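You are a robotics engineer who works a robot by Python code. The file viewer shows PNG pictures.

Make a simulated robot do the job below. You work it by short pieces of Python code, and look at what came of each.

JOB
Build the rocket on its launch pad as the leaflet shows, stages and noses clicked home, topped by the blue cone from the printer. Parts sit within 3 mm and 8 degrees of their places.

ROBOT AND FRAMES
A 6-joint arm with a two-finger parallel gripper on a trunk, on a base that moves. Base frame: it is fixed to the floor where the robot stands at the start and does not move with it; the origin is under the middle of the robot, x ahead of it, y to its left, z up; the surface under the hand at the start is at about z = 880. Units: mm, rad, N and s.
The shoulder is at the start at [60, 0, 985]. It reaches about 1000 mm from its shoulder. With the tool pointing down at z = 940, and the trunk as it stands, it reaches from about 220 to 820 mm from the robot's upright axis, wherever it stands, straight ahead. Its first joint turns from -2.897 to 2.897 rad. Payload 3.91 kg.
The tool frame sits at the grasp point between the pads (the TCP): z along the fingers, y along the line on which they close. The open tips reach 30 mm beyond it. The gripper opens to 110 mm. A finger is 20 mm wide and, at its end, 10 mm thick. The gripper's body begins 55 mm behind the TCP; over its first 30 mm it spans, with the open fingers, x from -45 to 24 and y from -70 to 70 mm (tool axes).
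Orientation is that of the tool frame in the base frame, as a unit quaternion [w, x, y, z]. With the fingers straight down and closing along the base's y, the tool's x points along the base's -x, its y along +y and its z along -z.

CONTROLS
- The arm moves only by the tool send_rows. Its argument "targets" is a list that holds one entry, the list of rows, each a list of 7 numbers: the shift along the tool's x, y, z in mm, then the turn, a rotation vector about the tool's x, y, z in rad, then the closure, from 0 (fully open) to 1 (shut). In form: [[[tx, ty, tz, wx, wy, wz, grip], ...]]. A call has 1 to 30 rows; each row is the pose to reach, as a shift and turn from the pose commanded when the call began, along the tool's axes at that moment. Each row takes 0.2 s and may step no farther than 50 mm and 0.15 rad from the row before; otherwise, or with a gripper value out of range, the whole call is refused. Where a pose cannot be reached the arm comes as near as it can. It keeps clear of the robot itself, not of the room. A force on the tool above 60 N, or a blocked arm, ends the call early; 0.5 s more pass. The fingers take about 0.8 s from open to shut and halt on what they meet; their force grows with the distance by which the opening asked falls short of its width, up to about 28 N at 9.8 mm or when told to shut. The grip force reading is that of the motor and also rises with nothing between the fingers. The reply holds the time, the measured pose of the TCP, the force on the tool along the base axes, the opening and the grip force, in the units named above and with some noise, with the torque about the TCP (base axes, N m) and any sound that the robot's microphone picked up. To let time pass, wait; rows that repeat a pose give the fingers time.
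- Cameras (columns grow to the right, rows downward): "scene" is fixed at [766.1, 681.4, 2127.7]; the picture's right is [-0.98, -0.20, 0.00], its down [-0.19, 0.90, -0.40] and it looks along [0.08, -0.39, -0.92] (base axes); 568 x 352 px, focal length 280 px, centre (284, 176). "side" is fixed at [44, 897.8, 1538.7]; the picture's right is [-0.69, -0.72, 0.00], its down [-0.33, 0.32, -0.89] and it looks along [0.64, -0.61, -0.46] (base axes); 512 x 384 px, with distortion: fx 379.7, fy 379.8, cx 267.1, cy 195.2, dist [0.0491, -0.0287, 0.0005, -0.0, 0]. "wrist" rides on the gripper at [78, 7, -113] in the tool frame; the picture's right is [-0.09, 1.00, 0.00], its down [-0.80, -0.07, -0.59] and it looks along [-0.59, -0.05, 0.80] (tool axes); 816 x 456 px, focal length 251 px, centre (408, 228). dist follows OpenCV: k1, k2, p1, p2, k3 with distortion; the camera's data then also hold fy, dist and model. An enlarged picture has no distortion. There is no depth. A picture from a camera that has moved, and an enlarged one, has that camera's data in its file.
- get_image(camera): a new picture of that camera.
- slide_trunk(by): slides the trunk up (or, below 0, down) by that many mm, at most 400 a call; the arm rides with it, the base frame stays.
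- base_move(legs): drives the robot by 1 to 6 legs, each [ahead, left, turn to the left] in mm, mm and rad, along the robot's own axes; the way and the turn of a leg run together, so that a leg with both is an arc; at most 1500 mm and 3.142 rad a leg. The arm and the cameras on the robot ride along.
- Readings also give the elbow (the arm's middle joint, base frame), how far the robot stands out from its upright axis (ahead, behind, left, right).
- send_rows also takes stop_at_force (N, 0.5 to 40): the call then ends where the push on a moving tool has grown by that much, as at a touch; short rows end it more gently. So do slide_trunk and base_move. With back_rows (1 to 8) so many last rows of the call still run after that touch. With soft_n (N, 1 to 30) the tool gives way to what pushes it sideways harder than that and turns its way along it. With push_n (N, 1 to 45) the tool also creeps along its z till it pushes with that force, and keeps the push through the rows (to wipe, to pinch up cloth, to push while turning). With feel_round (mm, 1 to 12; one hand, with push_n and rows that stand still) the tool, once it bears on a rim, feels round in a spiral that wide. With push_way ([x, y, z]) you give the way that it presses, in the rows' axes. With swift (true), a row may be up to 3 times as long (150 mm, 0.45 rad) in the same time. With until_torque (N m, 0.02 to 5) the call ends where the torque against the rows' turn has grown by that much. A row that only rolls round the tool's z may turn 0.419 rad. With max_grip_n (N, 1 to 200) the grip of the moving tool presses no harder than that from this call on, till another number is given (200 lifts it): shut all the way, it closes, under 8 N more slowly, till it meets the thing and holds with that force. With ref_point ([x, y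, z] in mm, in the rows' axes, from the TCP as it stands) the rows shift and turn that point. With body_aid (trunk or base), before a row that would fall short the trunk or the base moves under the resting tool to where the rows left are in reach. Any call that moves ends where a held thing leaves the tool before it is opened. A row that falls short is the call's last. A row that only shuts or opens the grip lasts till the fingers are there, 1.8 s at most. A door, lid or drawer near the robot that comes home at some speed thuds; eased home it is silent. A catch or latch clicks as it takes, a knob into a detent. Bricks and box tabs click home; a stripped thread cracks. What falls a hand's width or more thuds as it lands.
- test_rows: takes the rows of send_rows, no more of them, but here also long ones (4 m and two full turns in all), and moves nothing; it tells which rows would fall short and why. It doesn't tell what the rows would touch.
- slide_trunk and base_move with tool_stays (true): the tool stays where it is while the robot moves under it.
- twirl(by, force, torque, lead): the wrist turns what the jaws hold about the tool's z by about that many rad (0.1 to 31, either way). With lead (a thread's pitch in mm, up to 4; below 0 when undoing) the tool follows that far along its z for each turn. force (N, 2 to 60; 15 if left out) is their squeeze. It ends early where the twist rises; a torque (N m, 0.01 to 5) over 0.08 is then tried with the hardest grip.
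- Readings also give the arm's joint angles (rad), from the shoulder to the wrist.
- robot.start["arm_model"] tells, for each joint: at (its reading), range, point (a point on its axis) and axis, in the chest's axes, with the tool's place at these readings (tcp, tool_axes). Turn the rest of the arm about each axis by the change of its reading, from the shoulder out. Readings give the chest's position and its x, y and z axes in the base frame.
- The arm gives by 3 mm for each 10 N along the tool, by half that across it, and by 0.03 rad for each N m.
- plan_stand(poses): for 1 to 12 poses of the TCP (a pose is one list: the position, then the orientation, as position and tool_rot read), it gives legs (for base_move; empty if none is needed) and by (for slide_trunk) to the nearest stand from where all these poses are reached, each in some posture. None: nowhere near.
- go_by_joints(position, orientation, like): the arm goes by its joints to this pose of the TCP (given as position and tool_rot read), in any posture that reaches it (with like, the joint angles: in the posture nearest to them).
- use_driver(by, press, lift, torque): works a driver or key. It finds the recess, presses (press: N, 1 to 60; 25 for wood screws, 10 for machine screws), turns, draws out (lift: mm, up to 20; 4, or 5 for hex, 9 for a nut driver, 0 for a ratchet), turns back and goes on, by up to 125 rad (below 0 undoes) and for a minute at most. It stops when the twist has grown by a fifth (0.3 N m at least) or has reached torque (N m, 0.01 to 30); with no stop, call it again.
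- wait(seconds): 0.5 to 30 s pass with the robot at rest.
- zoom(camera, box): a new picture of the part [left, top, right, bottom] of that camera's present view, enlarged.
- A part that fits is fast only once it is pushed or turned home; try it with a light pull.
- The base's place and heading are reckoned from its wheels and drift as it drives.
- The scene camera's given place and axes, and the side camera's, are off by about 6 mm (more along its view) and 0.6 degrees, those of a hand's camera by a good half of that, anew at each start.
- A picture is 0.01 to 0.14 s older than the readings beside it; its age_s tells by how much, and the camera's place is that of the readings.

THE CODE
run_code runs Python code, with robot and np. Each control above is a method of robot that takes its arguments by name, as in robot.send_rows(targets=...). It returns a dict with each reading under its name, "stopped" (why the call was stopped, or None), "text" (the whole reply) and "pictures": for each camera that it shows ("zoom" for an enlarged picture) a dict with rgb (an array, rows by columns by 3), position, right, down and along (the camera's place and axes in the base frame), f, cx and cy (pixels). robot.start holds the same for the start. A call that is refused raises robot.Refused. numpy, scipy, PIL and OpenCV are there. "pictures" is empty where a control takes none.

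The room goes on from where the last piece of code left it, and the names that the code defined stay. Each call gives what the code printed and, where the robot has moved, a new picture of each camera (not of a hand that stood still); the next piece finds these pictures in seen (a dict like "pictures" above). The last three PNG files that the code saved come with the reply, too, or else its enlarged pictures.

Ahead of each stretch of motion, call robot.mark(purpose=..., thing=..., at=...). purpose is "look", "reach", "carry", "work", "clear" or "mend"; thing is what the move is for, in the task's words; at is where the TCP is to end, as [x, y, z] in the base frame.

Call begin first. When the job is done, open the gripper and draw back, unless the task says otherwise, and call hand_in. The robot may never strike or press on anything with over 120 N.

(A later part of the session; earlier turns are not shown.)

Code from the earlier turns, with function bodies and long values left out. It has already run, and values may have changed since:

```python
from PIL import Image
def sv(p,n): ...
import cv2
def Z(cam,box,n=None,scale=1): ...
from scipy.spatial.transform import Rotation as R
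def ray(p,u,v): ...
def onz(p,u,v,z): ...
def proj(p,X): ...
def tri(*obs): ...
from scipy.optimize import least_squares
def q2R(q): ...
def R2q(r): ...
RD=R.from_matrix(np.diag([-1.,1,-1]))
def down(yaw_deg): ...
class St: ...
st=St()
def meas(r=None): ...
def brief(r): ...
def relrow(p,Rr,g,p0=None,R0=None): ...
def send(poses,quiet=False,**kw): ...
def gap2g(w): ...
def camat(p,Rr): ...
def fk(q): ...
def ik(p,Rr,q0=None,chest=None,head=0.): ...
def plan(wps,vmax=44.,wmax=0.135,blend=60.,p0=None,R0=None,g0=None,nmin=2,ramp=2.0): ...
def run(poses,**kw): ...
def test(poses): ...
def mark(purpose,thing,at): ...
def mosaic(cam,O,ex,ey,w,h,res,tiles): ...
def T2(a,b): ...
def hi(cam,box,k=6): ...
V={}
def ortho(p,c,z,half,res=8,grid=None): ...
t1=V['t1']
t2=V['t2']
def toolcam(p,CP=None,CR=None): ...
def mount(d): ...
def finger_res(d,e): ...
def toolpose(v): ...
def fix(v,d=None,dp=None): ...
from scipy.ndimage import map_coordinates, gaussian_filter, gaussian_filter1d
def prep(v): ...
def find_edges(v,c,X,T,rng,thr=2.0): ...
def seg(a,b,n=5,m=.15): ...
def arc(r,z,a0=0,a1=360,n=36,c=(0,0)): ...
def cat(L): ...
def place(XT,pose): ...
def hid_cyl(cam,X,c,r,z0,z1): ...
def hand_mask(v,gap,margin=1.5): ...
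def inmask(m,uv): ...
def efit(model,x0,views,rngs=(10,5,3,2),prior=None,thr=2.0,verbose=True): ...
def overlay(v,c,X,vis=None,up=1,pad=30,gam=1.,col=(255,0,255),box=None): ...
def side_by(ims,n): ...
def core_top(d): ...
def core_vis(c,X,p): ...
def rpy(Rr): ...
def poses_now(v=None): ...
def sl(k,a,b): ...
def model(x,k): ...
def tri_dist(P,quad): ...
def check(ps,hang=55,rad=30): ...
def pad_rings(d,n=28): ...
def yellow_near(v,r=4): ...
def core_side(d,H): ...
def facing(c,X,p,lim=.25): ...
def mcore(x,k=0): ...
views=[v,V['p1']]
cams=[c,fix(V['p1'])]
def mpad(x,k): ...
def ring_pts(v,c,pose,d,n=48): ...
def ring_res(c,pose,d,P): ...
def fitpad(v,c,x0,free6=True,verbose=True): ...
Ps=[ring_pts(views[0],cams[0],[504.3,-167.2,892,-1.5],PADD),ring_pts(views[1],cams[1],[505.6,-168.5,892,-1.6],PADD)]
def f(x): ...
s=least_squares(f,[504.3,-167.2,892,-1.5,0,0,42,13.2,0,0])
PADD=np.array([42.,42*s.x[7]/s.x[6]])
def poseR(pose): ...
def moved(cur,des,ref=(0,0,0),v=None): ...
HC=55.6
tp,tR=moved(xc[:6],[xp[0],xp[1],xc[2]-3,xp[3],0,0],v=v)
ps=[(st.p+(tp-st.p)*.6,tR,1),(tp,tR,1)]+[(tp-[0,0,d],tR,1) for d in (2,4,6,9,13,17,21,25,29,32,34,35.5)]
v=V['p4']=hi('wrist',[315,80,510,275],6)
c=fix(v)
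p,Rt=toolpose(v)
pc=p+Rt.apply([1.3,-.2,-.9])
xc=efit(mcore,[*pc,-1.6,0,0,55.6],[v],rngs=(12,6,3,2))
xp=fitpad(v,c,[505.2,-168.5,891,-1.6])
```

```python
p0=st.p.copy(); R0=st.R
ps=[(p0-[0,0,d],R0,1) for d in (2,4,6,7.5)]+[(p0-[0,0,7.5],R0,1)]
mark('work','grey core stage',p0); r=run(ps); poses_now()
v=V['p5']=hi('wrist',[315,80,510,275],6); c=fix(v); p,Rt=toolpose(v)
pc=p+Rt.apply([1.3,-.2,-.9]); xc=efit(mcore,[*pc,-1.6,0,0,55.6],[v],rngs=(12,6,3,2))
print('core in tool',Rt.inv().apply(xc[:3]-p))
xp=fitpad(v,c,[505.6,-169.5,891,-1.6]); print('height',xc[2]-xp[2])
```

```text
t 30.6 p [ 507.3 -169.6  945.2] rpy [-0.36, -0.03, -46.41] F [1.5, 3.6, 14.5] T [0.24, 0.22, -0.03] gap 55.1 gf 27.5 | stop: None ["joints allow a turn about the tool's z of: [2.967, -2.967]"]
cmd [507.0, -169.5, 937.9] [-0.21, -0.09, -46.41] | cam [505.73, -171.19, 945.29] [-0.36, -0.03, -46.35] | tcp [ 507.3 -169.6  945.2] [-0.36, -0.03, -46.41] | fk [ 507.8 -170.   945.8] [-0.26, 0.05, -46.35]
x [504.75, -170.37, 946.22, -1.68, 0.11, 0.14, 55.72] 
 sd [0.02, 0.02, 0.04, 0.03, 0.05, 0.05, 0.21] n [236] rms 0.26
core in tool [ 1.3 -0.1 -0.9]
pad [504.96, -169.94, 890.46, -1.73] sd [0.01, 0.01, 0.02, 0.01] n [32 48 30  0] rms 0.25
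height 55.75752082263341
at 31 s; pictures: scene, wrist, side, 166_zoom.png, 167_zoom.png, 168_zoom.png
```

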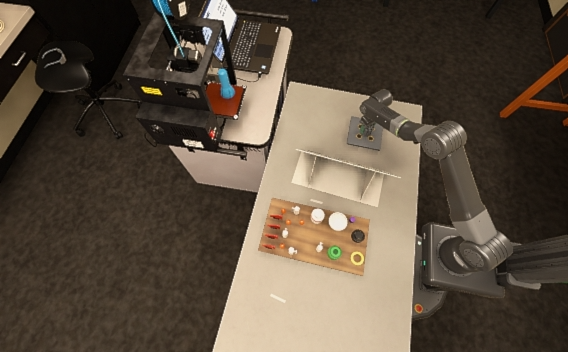

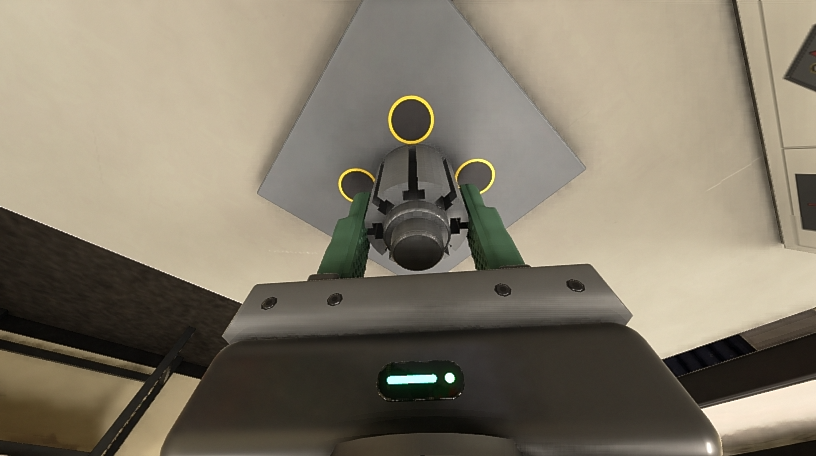

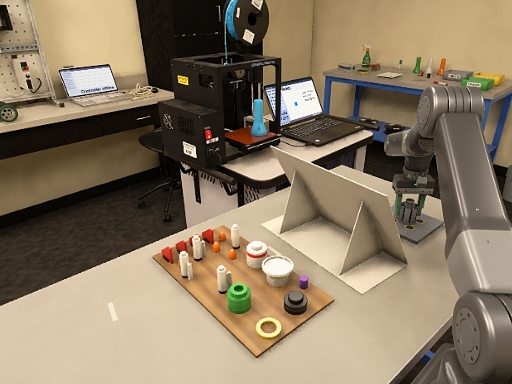

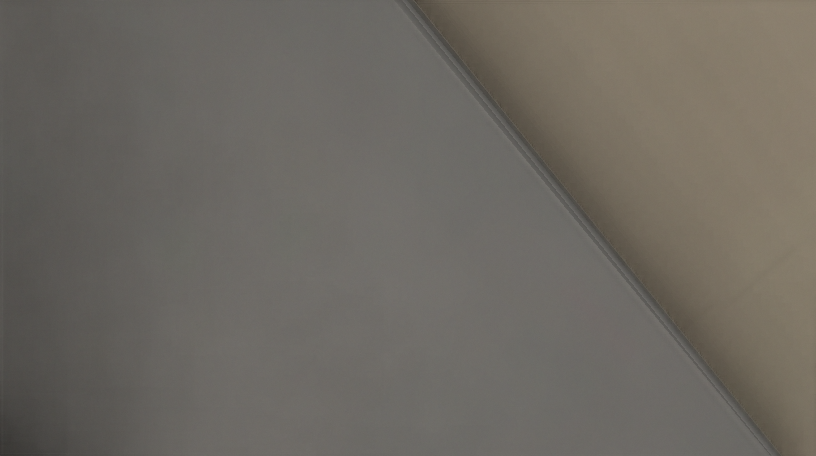

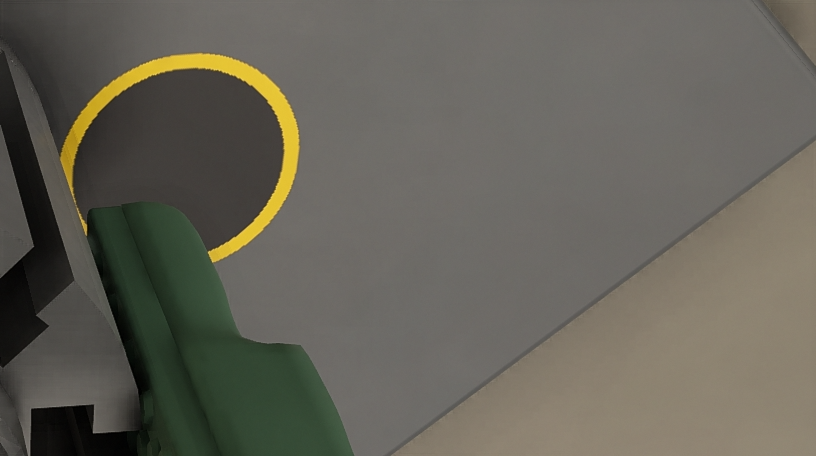

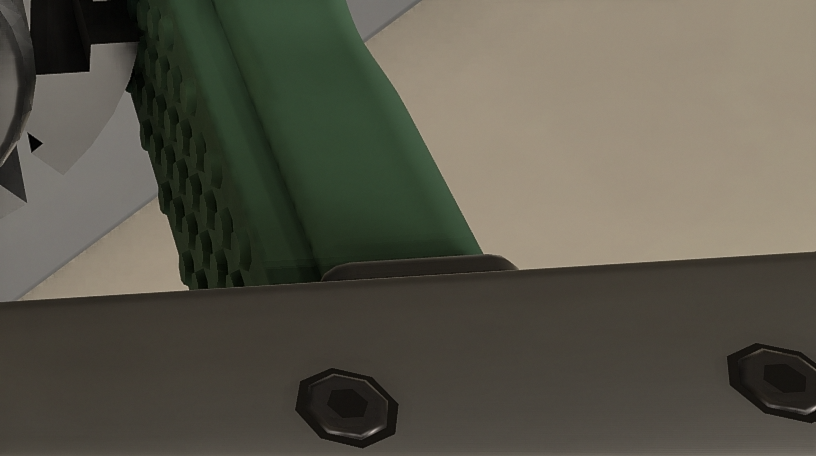

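```python
a,b=fix(t1),fix(t2)
for u1,u2 in [((483,906),(746,1008)),((590,893),(906,1014)),((696,879),(1070,1018))]: print('rail top',tri((a,*u1),(b,*u2)))
for u1,u2 in [((454,853),(748,904)),((656,829),(1045,912))]: print('rail bottom',tri((a,*u1),(b,*u2)))
for u in [(376,920),(483,906),(590,893),(696,879)]: print(onz(a,*u,936))
for u in [(358,999),(457,987),(553,974),(650,962)]: print('tip',onz(a,*u,901))
im=Image.fromarray(t1['rgb']).crop((320,810,720,1020)).resize((1600,840),Image.LANCZOS); im.save('a.png')
Z('side',[158,225,218,270],'b.png',3)
```

```text
rail top (array([836.1, 408.9, 935.1]), [0.5, 0.5])
rail top (array([835.4, 452.3, 938.6]), [0.9, 0.9])
rail top (array([836.1, 496.5, 939.1]), [1.2, 1.2])
rail bottom (array([831.2, 407. , 894.5]), [0.9, 0.9])
rail bottom (array([836.6, 497.8, 890.2]), [0.8, 0.8])
[835.  364.3 936. ]
[836.1 409.  936. ]
[837.6 454.1 936. ]
[838.6 499.2 936. ]
tip [891.3 362.8 901. ]
tip [893.  408.4 901. ]
tip [894.  453.1 901. ]
tip [895.6 498.6 901. ]
at 31 s; pictures: a.png, b.png
```

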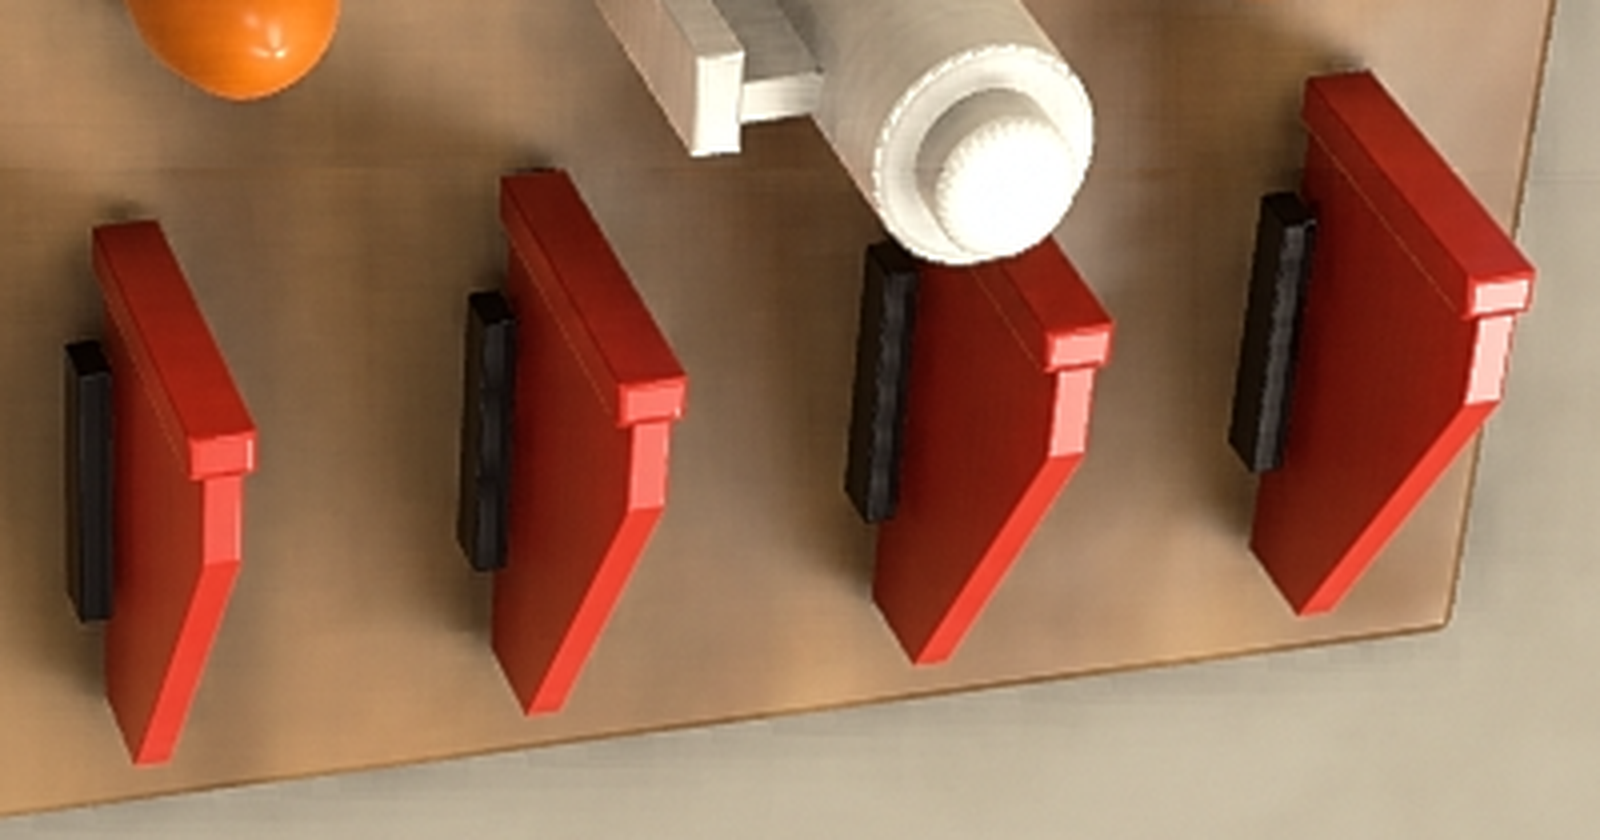

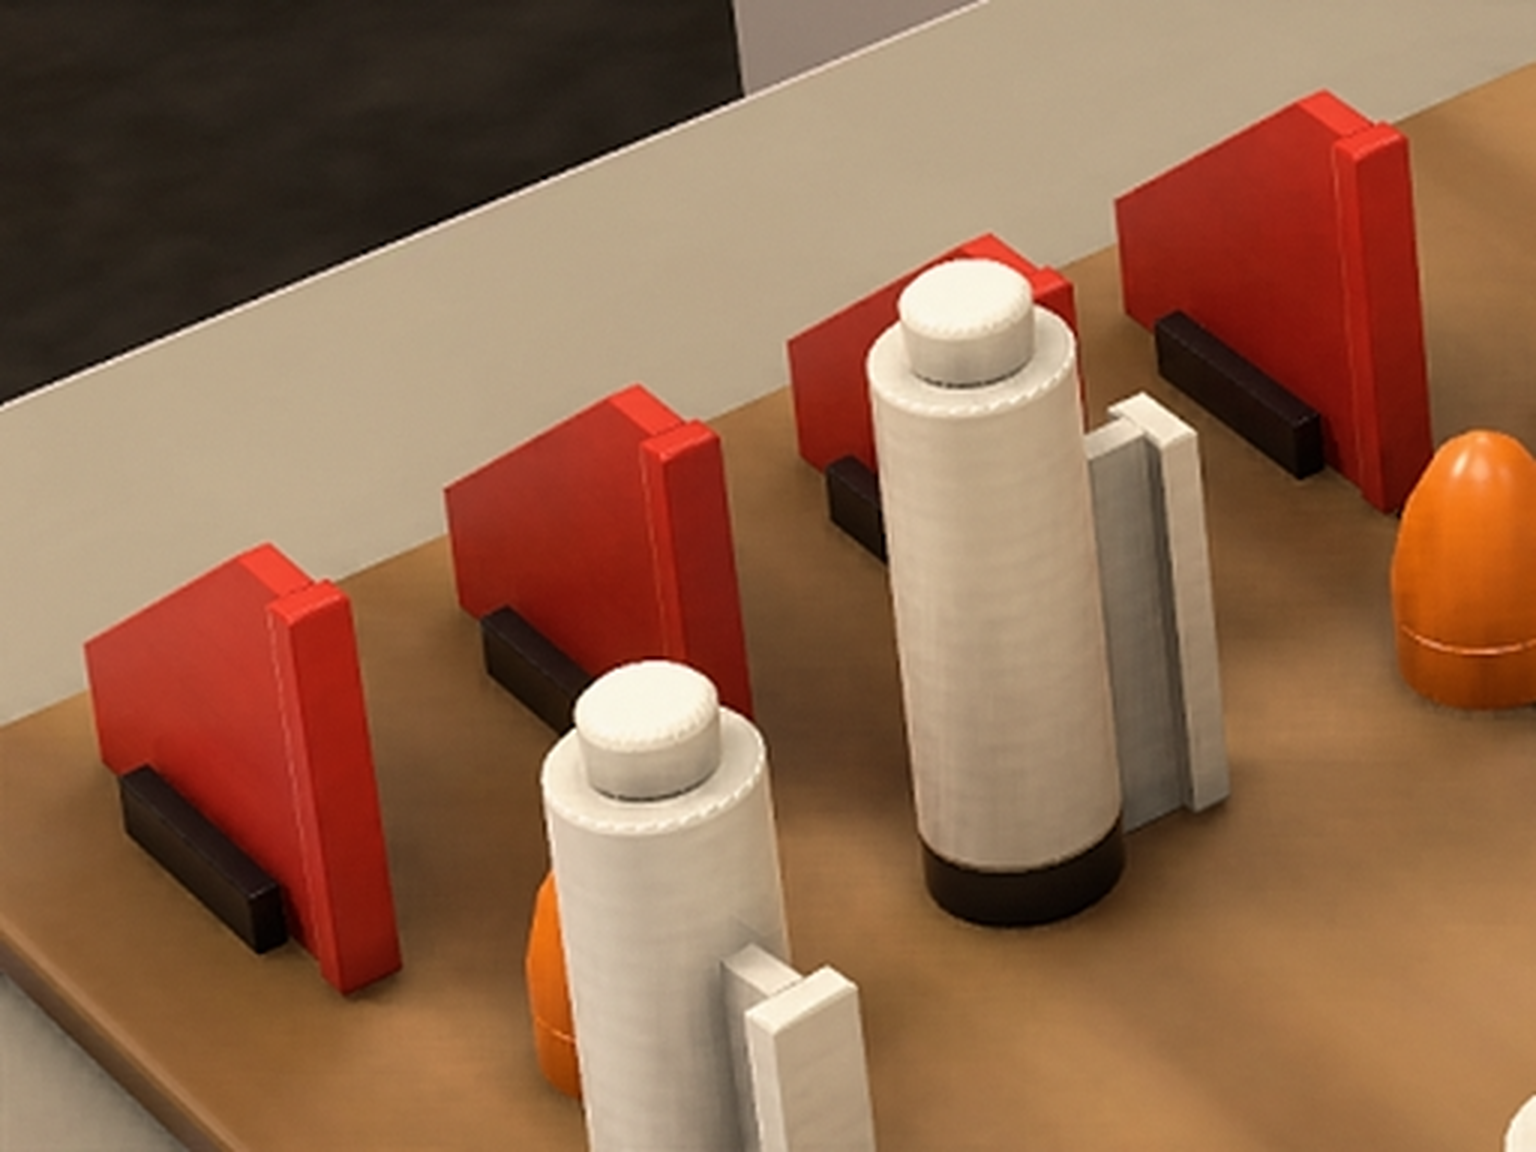

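```python
mark('clear','grey core stage',[506,-169,1050])
r=send([(p0-[0,0,2],R0,1),(p0,R0,gap2g(72)),(p0,R0,gap2g(72))])
Rg=down(-1.5); tgt=np.array([857.5,363.4,985.])
ps=plan([([506,-169,1040],R0,gap2g(72)),([560,-40,1215],down(-35),gap2g(50)),([700,240,1215],down(-10),gap2g(26)),([835,355,1080],Rg,gap2g(26)),(tgt,Rg,gap2g(26))],blend=120)
o=check(ps,hang=30,rad=30); test(ps)
assert o[:,0].max()<1 and o[:,1].min()>20 and r['finger_gap']>62
mark('reach','first red fin',[857.5,363.4,930]); r=run(ps); poses_now()
v=V['f1a']=hi('wrist',[280,90,620,230],6); sv(v,'a.png')
```

```text
t 31.5 p [ 506.4 -171.4  945.1] rpy [-0.3, 0.12, -46.41] F [0.0, 0.2, 0.9] T [-0.02, -0.02, -0.02] gap 72.1 gf 0.1 | stop: None ["joints allow a turn about the tool's z of: [2.967, -2.967]"]
rows 24 ikerr 0.0 hand-leaflet 40 arm-leaflet 116 maxdq 0.10 q4min 0.26 q6max 1.59 q7 -0.02..0.08
every row is in reach
t 37.1 p [854.  363.1 984.9] rpy [-0.34, -0.35, -1.6] F [0.3, -0.4, 0.1] T [0.0, 0.0, 0.0] gap 26.5 gf 0.0 | stop: None ["joints allow a turn about the tool's z of: [2.793, -2.967]"]
cmd [857.5, 363.4, 985.0] [0.0, 0.0, -1.5] | cam [854.33, 363.72, 983.7] [-0.32, -0.34, -1.5] | tcp [854.  363.1 984.9] [-0.34, -0.35, -1.6] | fk [854.5 364.7 984.9] [-0.28, -0.34, -1.56]
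at 37 s; pictures: scene, wrist, side
```

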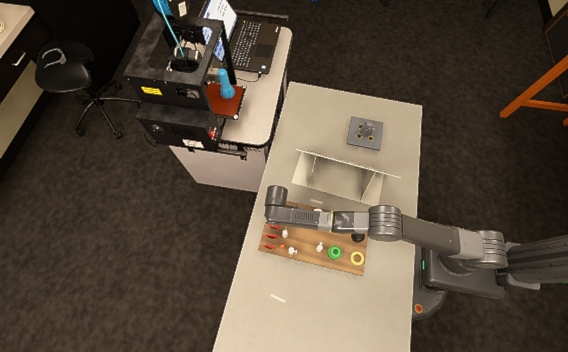

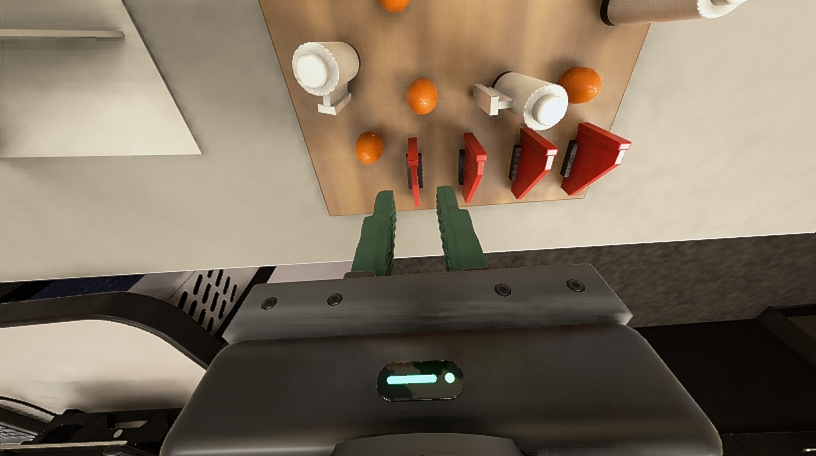

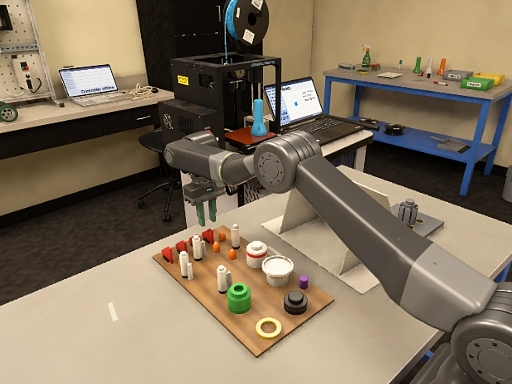

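```python
im=Image.fromarray(v['rgb']); print(im.size)
im.crop((680,170,1340,730)).resize((1320,1120),Image.LANCZOS).save('a.png'); im.crop((1340,150,2040,730)).resize((1400,1160),Image.LANCZOS).save('b.png')
```

```text
(2040, 840)
at 37 s; pictures: a.png, b.png
```

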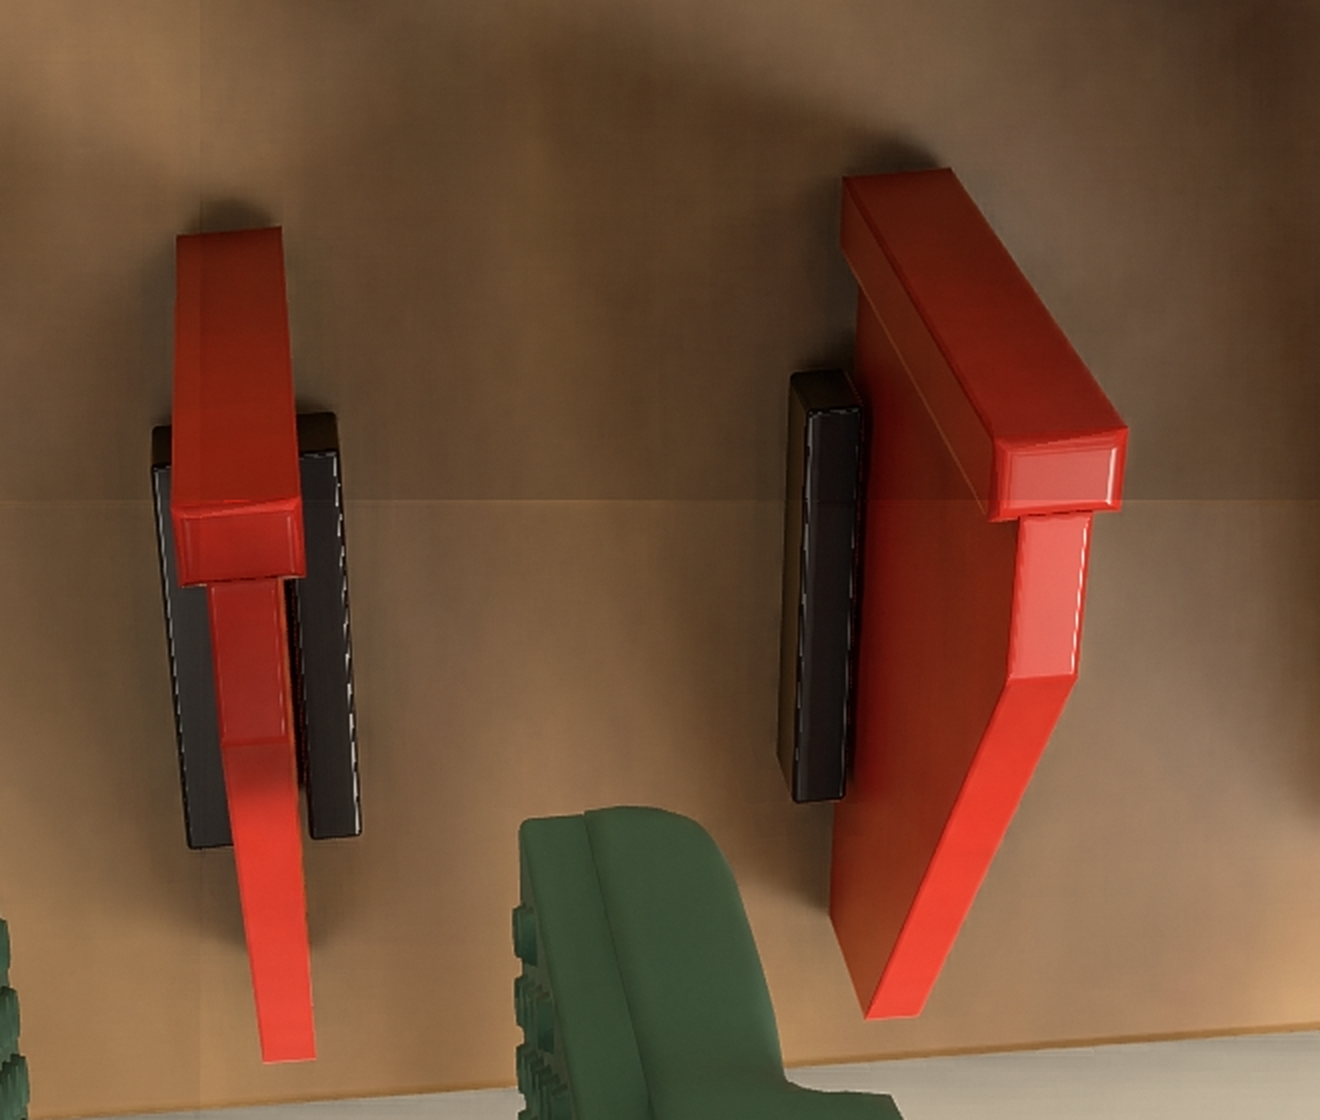

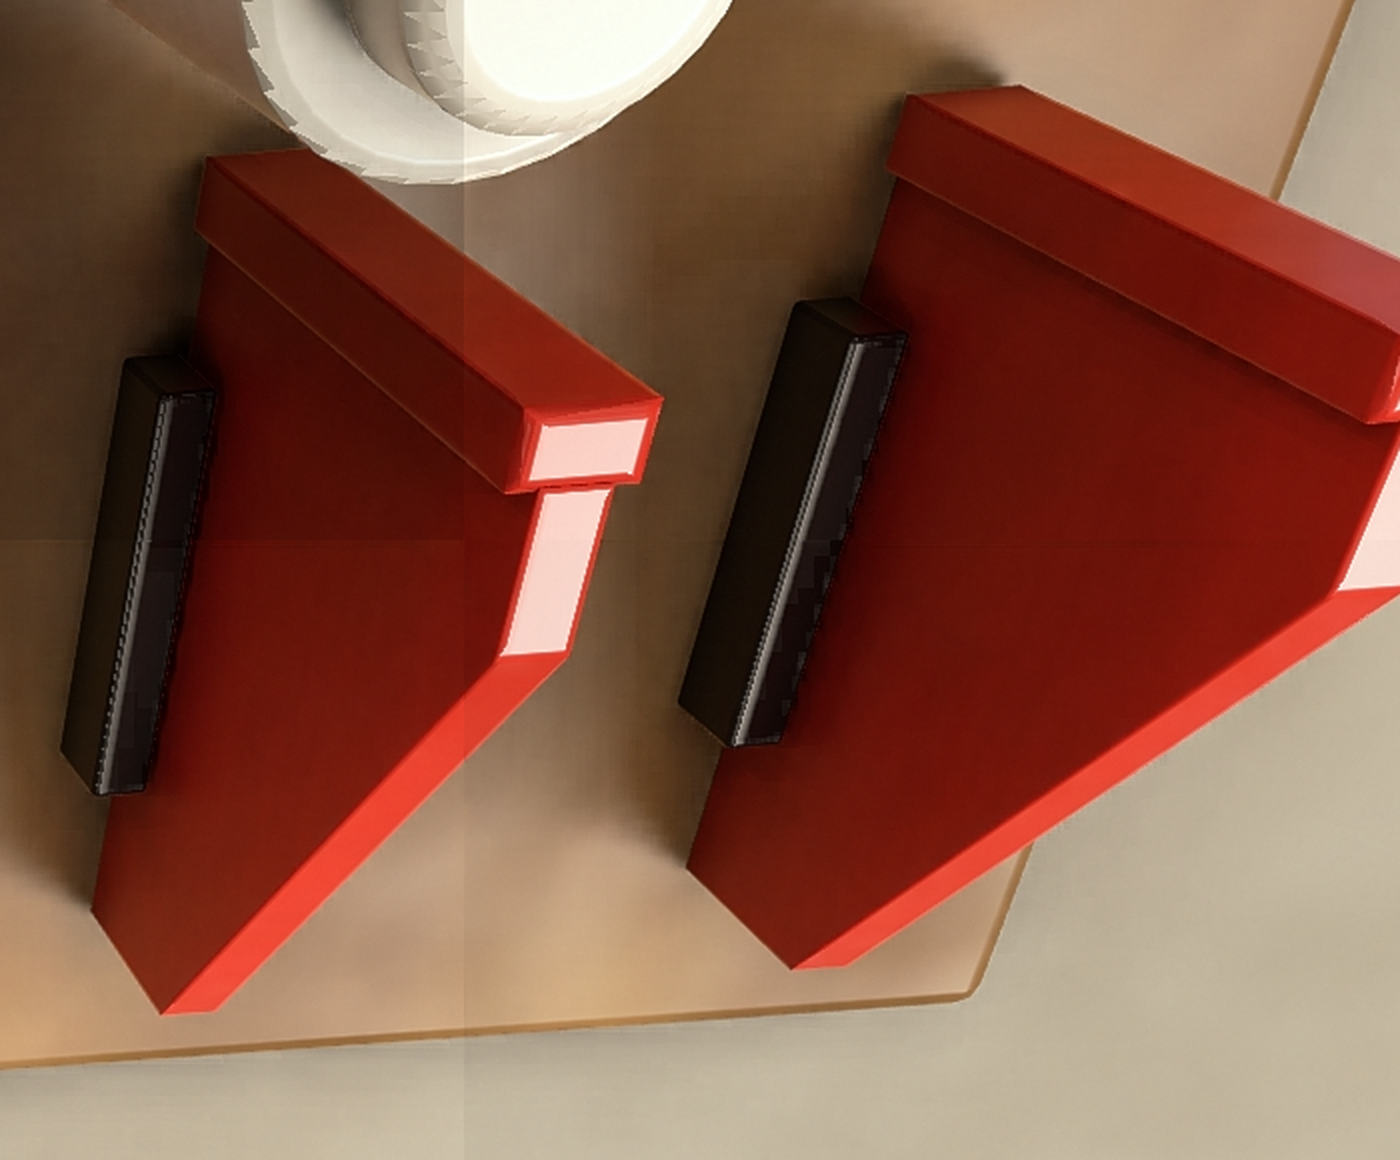

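```python
c=fix(v)
def finpt(d,name,s):
    w,dp,t,H,zb,x1,L,ht=d
    return {'bi':(0,s*w/2,zb),'bo':(dp,s*w/2,zb),'ti':(0,s*w/2,H),'to':(dp,s*w/2,H),'fe':(x1,s*t/2,H),'tt':(L,s*t/2,ht),'tb':(L,s*t/2,0)}[name]
A_=lambda u,w:(u/2+680,w/2+170); B_=lambda u,w:(u/2+1340,w/2+150)
obs=[(0,'bi',-1,A_(177,236)),(0,'bi',1,A_(281,227)),(0,'ti',-1,A_(173,508)),(0,'ti',1,A_(301,499)),(0,'to',-1,A_(180,586)),(0,'to',1,A_(304,577)),(0,'fe',-1,A_(221,745)),(0,'fe',1,A_(292,740)),(0,'tt',-1,A_(262,1062)),(0,'tt',1,A_(316,1058)),
(1,'bi',-1,A_(843,177)),(1,'bi',1,A_(950,168)),(1,'bo',-1,A_(841,250)),(1,'ti',-1,A_(994,436)),(1,'ti',1,A_(1128,426)),(1,'to',-1,A_(988,520)),(1,'to',1,A_(1121,510)),(1,'fe',-1,A_(1007,681)),(1,'fe',1,A_(1078,675)),(1,'tt',-1,A_(867,1020)),(1,'tt',1,A_(920,1016)),(1,'tb',-1,A_(830,913)),
(2,'bi',-1,B_(207,157)),(2,'bo',-1,B_(195,232)),(2,'ti',-1,B_(524,408)),(2,'ti',1,B_(663,397)),(2,'to',-1,B_(505,494)),(2,'to',1,B_(641,483)),(2,'fe',-1,B_(498,659)),(2,'fe',1,B_(569,654)),(2,'tt',-1,B_(162,1015)),(2,'tt',1,B_(216,1011)),(2,'tb',-1,B_(91,911)),
(3,'bi',-1,B_(907,95)),(3,'bi',1,B_(1021,86)),(3,'bo',-1,B_(887,171)),(3,'to',-1,B_(1368,424)),(3,'fe',-1,B_(1338,592)),(3,'tt',-1,B_(792,970)),(3,'tt',1,B_(846,966)),(3,'tb',-1,B_(686,867))]
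def f(x):
    d=x[:8]; o=[]
    for k,n,s_,uv in obs:
        P=np.array([finpt(d,n,s_)]); P=P+[0,45*k,0]; o.append(proj(c,place((P,P),x[8:14])[0])[0]-uv)
    return np.concatenate(o)
s=least_squares(f,[7.2,4.6,4,52,2,15,58,16,834.5,364,885,-1.5,0,0]); print(np.round(s.x,2).tolist(),np.sqrt(np.mean(s.fun**2))); print(np.round(np.sqrt(np.diag(np.linalg.inv(s.jac.T@s.jac)))*.5,2).tolist())
FIN=s.x[:8].copy(); xf=s.x[8:].copy()
print(onz(c,*B_(975,996),xf[2]))
```

```text
[7.15, 4.74, 3.89, 50.35, 1.63, 14.42, 57.34, 16.19, 834.74, 364.2, 882.99, -1.63, 0.1, -0.15] 0.7662483099600794
[0.02, 0.03, 0.03, 0.14, 0.11, 0.03, 0.05, 0.09, 0.05, 0.03, 0.17, 0.02, 0.03, 0.04]
[910.5 521.4 883. ]
at 37 s; pictures: none, as the robot has not moved
```

```python
def resync(v=None):
    v=v or robot.get_image(camera='wrist')['pictures']['wrist']; p,Rt=toolpose(v); pm,Rm=meas(); r=st.last
    a,b,_=fk(r['joint angles']); A=np.array(r['chest axes']).T
    st.p=p.copy(); st.R=R.concatenate([Rt,Rm,R.from_matrix(A)*b]).mean()
def fin_edges(d):
    w,dp,t,H,zb,x1,L,ht=d; l=[]
    for s in(-1,1): l+=[seg([0,s*w/2,zb],[0,s*w/2,H],16,.04),seg([0,s*w/2,H],[dp,s*w/2,H],4,.2),seg([dp,s*t/2,H],[x1,s*t/2,H],6,.12),seg([x1,s*t/2,H],[L,s*t/2,ht],12,.05),seg([dp,s*w/2,H],[dp,s*t/2,H],2,.35)]
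    l+=[seg([0,-w/2,zb],[0,w/2,zb],8,.12),seg([0,-w/2,H],[0,w/2,H],4,.2),seg([x1,-t/2,H],[x1,t/2,H],4,.25),seg([L,-t/2,ht],[L,t/2,ht],4,.25)]
    return cat(l)
def fitfin(v,x0,gap,rngs=(8,4,2),prior=None):
    c=fix(v); hm=hand_mask(v,gap,.5)
    def m(x,k):
        X,T=place(fin_edges(FIN),x); return c,X,T,~inmask(hm,proj(c,X))
    x=efit(m,x0,[v],rngs=rngs,prior=prior); fitfin.im=lambda up=2:overlay(v,c,m(x,0)[1],m(x,0)[3],up=up,pad=60,gam=.7); return x
xf1=fitfin(v,xf,26.5); im1=fitfin.im()
def grasp_fin(xf,v):
    resync(v); Rg=down(xf[3]); tgt=np.array(xf[:3])+R.from_euler('z',xf[3],degrees=True).apply([23,0,45])
    ps=plan([(tgt+[0,0,35],Rg,gap2g(22)),(tgt,Rg,gap2g(22))],vmax=10,ramp=1.5,blend=20)
    r=run(ps,stop_at_force=6); poses_now(); return r,tgt
mark('reach','first red fin',[857.7,363.5,928]); r,tgt=grasp_fin(xf,v)
v=V['f1b']=hi('wrist',[350,120,486,270],6); x=fitfin(v,xf1,22,rngs=(16,8,4,2))
p,Rt=toolpose(v); print('fin in tool',Rt.inv().apply(x[:3]-p))
side_by([im1,fitfin.im(1.5)],'a.png')
```

```text
x [834.5, 364.15, 883.44, -1.72, 0.02, -0.19] 
 sd [0.12, 0.05, 0.31, 0.06, 0.07, 0.08] n [84] rms 0.36
t 40.0 p [858.8 363.6 928.1] rpy [0.23, 0.12, -1.49] F [0.3, 1.0, -0.2] T [0.01, 0.04, 0.0] gap 22.7 gf 0.1 | stop: None ["joints allow a turn about the tool's z of: [2.793, -2.967]"]
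cmd [857.74, 363.55, 927.99] [0.0, 0.0, -1.63] | cam [858.35, 363.51, 929.91] [0.18, 0.13, -1.43] | tcp [858.8 363.6 928.1] [0.23, 0.12, -1.49] | fk [858.2 364.6 929. ] [0.24, 0.22, -1.51]
x [834.59, 363.89, 885.83, -1.64, -0.05, -0.01] 
 sd [0.09, 0.03, 0.16, 0.05, 0.05, 0.07] n [91] rms 0.38
fin in tool [23.7 -0.4 44.1]
at 40 s; pictures: scene, wrist, side, a.png
```

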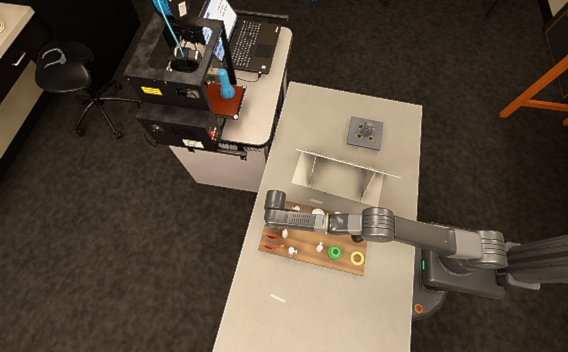

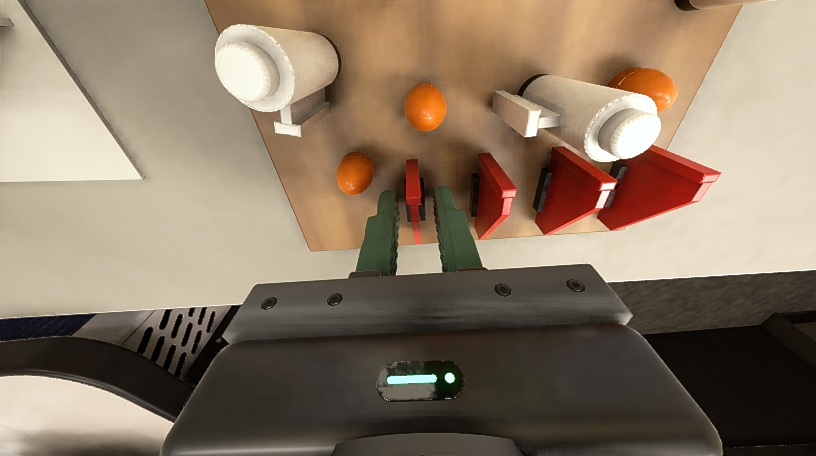

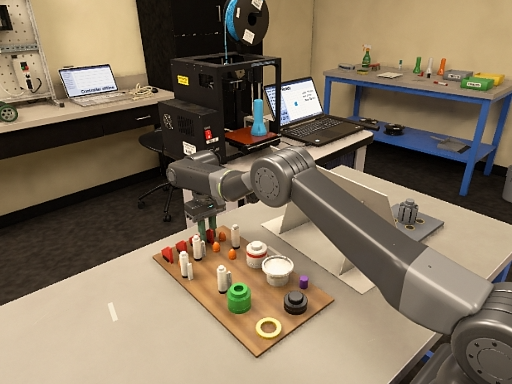

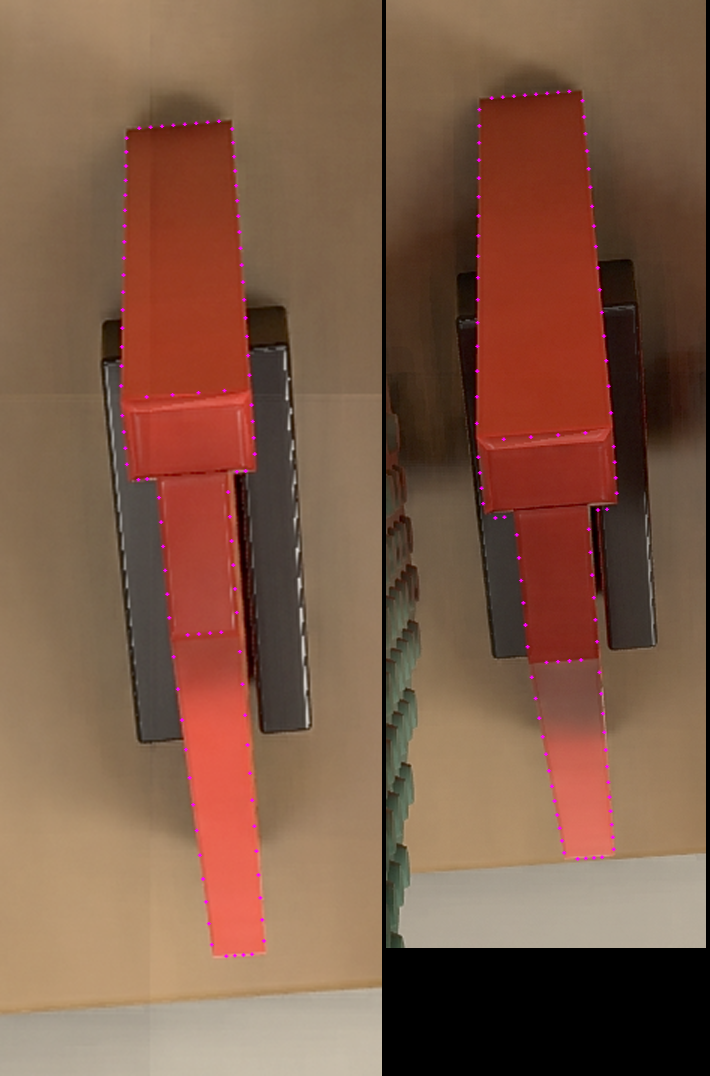

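```python
V['f1c']=hi('wrist',[390,130,730,255],6)
def fin_sil(d,side):
    """silhouette edges; side=0 seen edge-on, -1 seen on its -y face. d: w,dp,t,H,zb,x1,L,ht,zo"""
    w,dp,t,H,zb,x1,L,ht,ch=d; Hc=H-ch
    l=[seg([0,w/2,zb],[0,w/2,Hc],16,.04),seg([0,-w/2,zb],[0,w/2,zb],8,.12),seg([0,w/2,Hc],[dp,w/2,Hc],4,.2),seg([x1,t/2,H],[L,t/2,ht],12,.05),seg([x1,-t/2,H],[x1,t/2,H],4,.25),seg([L,-t/2,ht],[L,t/2,ht],4,.25),seg([dp+1,t/2,H],[x1,t/2,H],5,.12)]
    if side==0: l+=[seg([0,-w/2,zb],[0,-w/2,Hc],16,.04),seg([0,-w/2,Hc],[dp,-w/2,Hc],4,.2),seg([x1,-t/2,H],[L,-t/2,ht],12,.05),seg([dp+1,-t/2,H],[x1,-t/2,H],5,.12)]
    else: l+=[seg([0,-w/2,zb],[dp,-w/2,zb],4,.2),seg([x1,-t/2,H],[L,-t/2,ht],12,.05),seg([L,-t/2,0],[L,-t/2,ht],6,.12),seg([L-9,-t/2,0],[L,-t/2,0],4,.12),seg([dp,-w/2,zb],[dp,-w/2,Hc],10,.1),seg([dp+1,-t/2,H],[x1,-t/2,H],5,.12)]
    return cat(l)
views=[V['f1a'],V['f1c']]; cams=[fix(w) for w in views]; hms=[hand_mask(views[0],26.5,.5),hand_mask(views[1],22.7,.5)]
def m(x,k):
    L=[]
    for j in range(4):
        XT=fin_sil(x[:9],0 if j==0 else -1); L.append(place((XT[0]+[0,45*j,0],XT[1]),x[9+6*k:15+6*k]))
    X,T=cat(L); return cams[k],X,T,~inmask(hms[k],proj(cams[k],X))&~hid_cyl(cams[k],X,(805,435),13,885,963)
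x=efit(m,np.r_[FIN,.3,xf1,834.59,363.89,885.83,-1.64,0,0],views,rngs=(8,5,3,2))
FIN2=x[:9].copy(); xfin=x[15:21]
o=overlay(views[1],cams[1],m(x,1)[1],m(x,1)[3],gam=.7); Image.fromarray(o[:,:1000]).resize((1500,int(o.shape[0]*1.5))).save('a.png'); Image.fromarray(o[:,1000:]).resize((int((o.shape[1]-1000)*1.5),int(o.shape[0]*1.5))).save('b.png')
p,Rt=toolpose(views[1]); print('fin in tool',np.round(Rt.inv().apply(xfin[:3]-p),2).tolist())
```

```text
x [7.21, 4.68, 3.93, 50.38, 1.04, 13.8, 57.25, 16.07, 0.78, 834.62, 364.14, 883.71, -1.68, 0.04, 0.2, 834.9, 363.88, 885.62, -1.65, -0.03, 0.06] 
 sd [0.02, 0.03, 0.02, 0.09, 0.09, 0.04, 0.04, 0.08, 0.05, 0.04, 0.02, 0.12, 0.02, 0.03, 0.05, 0.04, 0.02, 0.11, 0.02, 0.02, 0.05] n [331, 291] rms 0.33
fin in tool [23.36, -0.35, 44.33]
at 40 s; pictures: a.png, b.png
```

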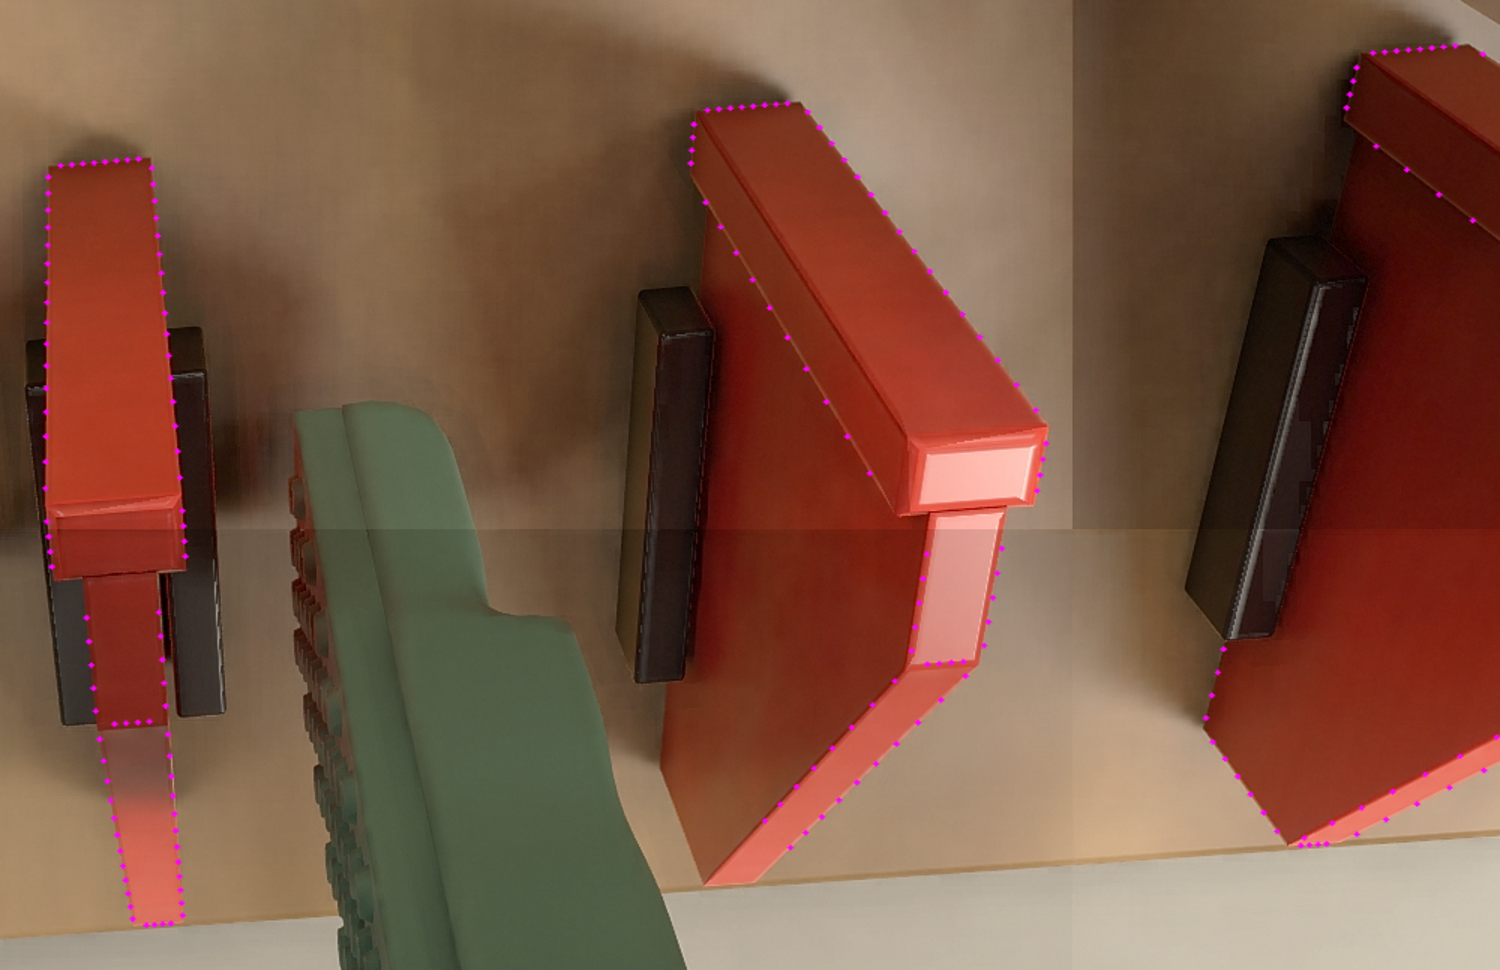

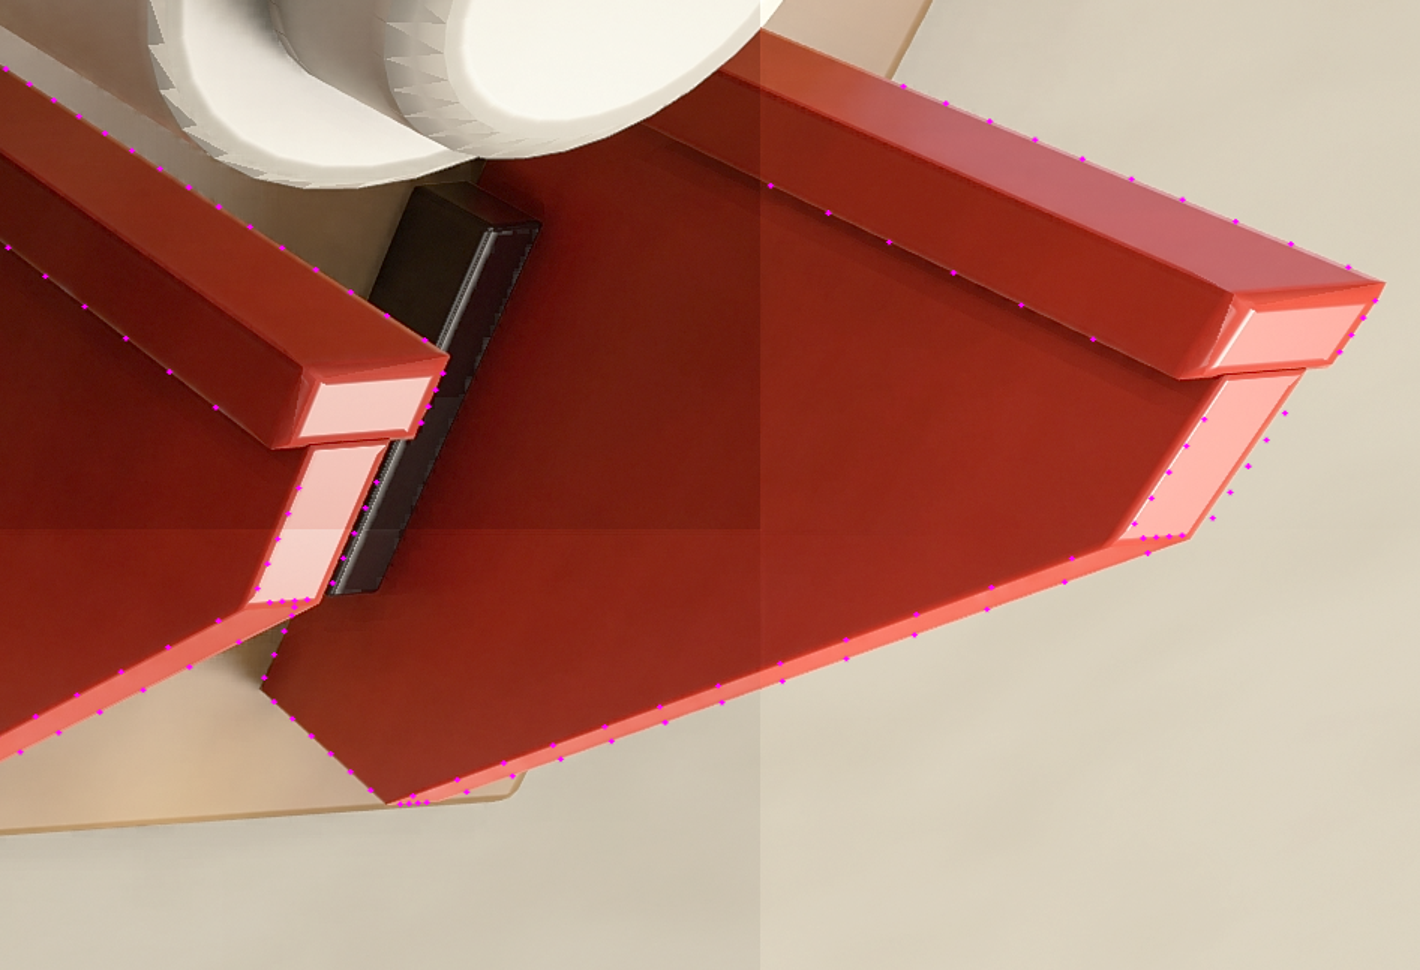

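```python
x0=x.copy(); x0[3]=49.7; x0[8]=0.1; x0[5]=14.4
x=efit(m,x0,views,rngs=(4,3,2))
FIN2=x[:9].copy(); xfin=x[15:21]
p,Rt=toolpose(views[1]); print('fin in tool',np.round(Rt.inv().apply(xfin[:3]-p),2).tolist(),np.round((Rt.inv()*poseR(xfin)*RD).as_rotvec(degrees=True),2).tolist())
r=send([(st.p,st.R,1.0)]); poses_now()
v=V['f1d']=hi('wrist',[350,140,482,280],6)
def fitfin(v,x0,gap,rngs=(8,4,2),prior=None):
    c=fix(v); hm=hand_mask(v,gap+.6,.1)
    def m(x,k):
        X,T=place(fin_sil(FIN2,0),x); return c,X,T,~inmask(hm,proj(c,X))
    x=efit(m,x0,[v],rngs=rngs,prior=prior); fitfin.im=lambda up=2:overlay(v,c,m(x,0)[1],m(x,0)[3],up=up,pad=60,gam=.7)
    p,Rt=toolpose(v); fitfin.t=(Rt.inv().apply(x[:3]-p),Rt.inv()*poseR(x))
    print('fin in tool',np.round(fitfin.t[0],2).tolist(),np.round((fitfin.t[1]*RD).as_rotvec(degrees=True),2).tolist()); return x
x=fitfin(v,xfin,4,rngs=(10,5,3,2)); side_by([fitfin.im(2),cv2.resize(v['rgb'],None,fx=1.4,fy=1.4)],'a.png')
```

```text
x [7.21, 4.67, 3.88, 49.78, 1.05, 14.59, 57.26, 16.06, 0.19, 834.61, 364.13, 883.71, -1.68, 0.03, 0.18, 834.88, 363.88, 885.64, -1.66, -0.03, 0.09] 
 sd [0.02, 0.03, 0.02, 0.09, 0.09, 0.04, 0.04, 0.08, 0.05, 0.04, 0.02, 0.12, 0.02, 0.03, 0.06, 0.04, 0.02, 0.11, 0.02, 0.02, 0.05] n [314, 294] rms 0.31
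fin in tool [23.38, -0.36, 44.31] [0.21, -0.03, 0.23]
t 40.7 p [859.2 363.4 928. ] rpy [0.23, 0.23, -1.49] F [0.4, -0.2, 0.5] T [-0.01, 0.0, 0.02] gap 3.3 gf 28.1 | stop: None ['mean force: [0.16, 0.19, -0.03]', "joints allow a turn about the tool's z of: [2.793, -2.967]"]
cmd [857.74, 363.55, 927.99] [0.0, 0.0, -1.63] | cam [858.73, 363.3, 929.82] [0.17, 0.19, -1.43] | tcp [859.2 363.4 928. ] [0.23, 0.23, -1.49] | fk [858.7 364.3 929.4] [0.13, 0.21, -1.49]
x [834.75, 363.88, 885.75, -2.33, 0.06, -0.0] 
 sd [0.09, 0.04, 0.16, 0.06, 0.09, 0.08] n [54] rms 0.31
fin in tool [23.84, -0.15, 44.15] [0.1, -0.19, 0.9]
at 41 s; pictures: scene, wrist, side, a.png
```

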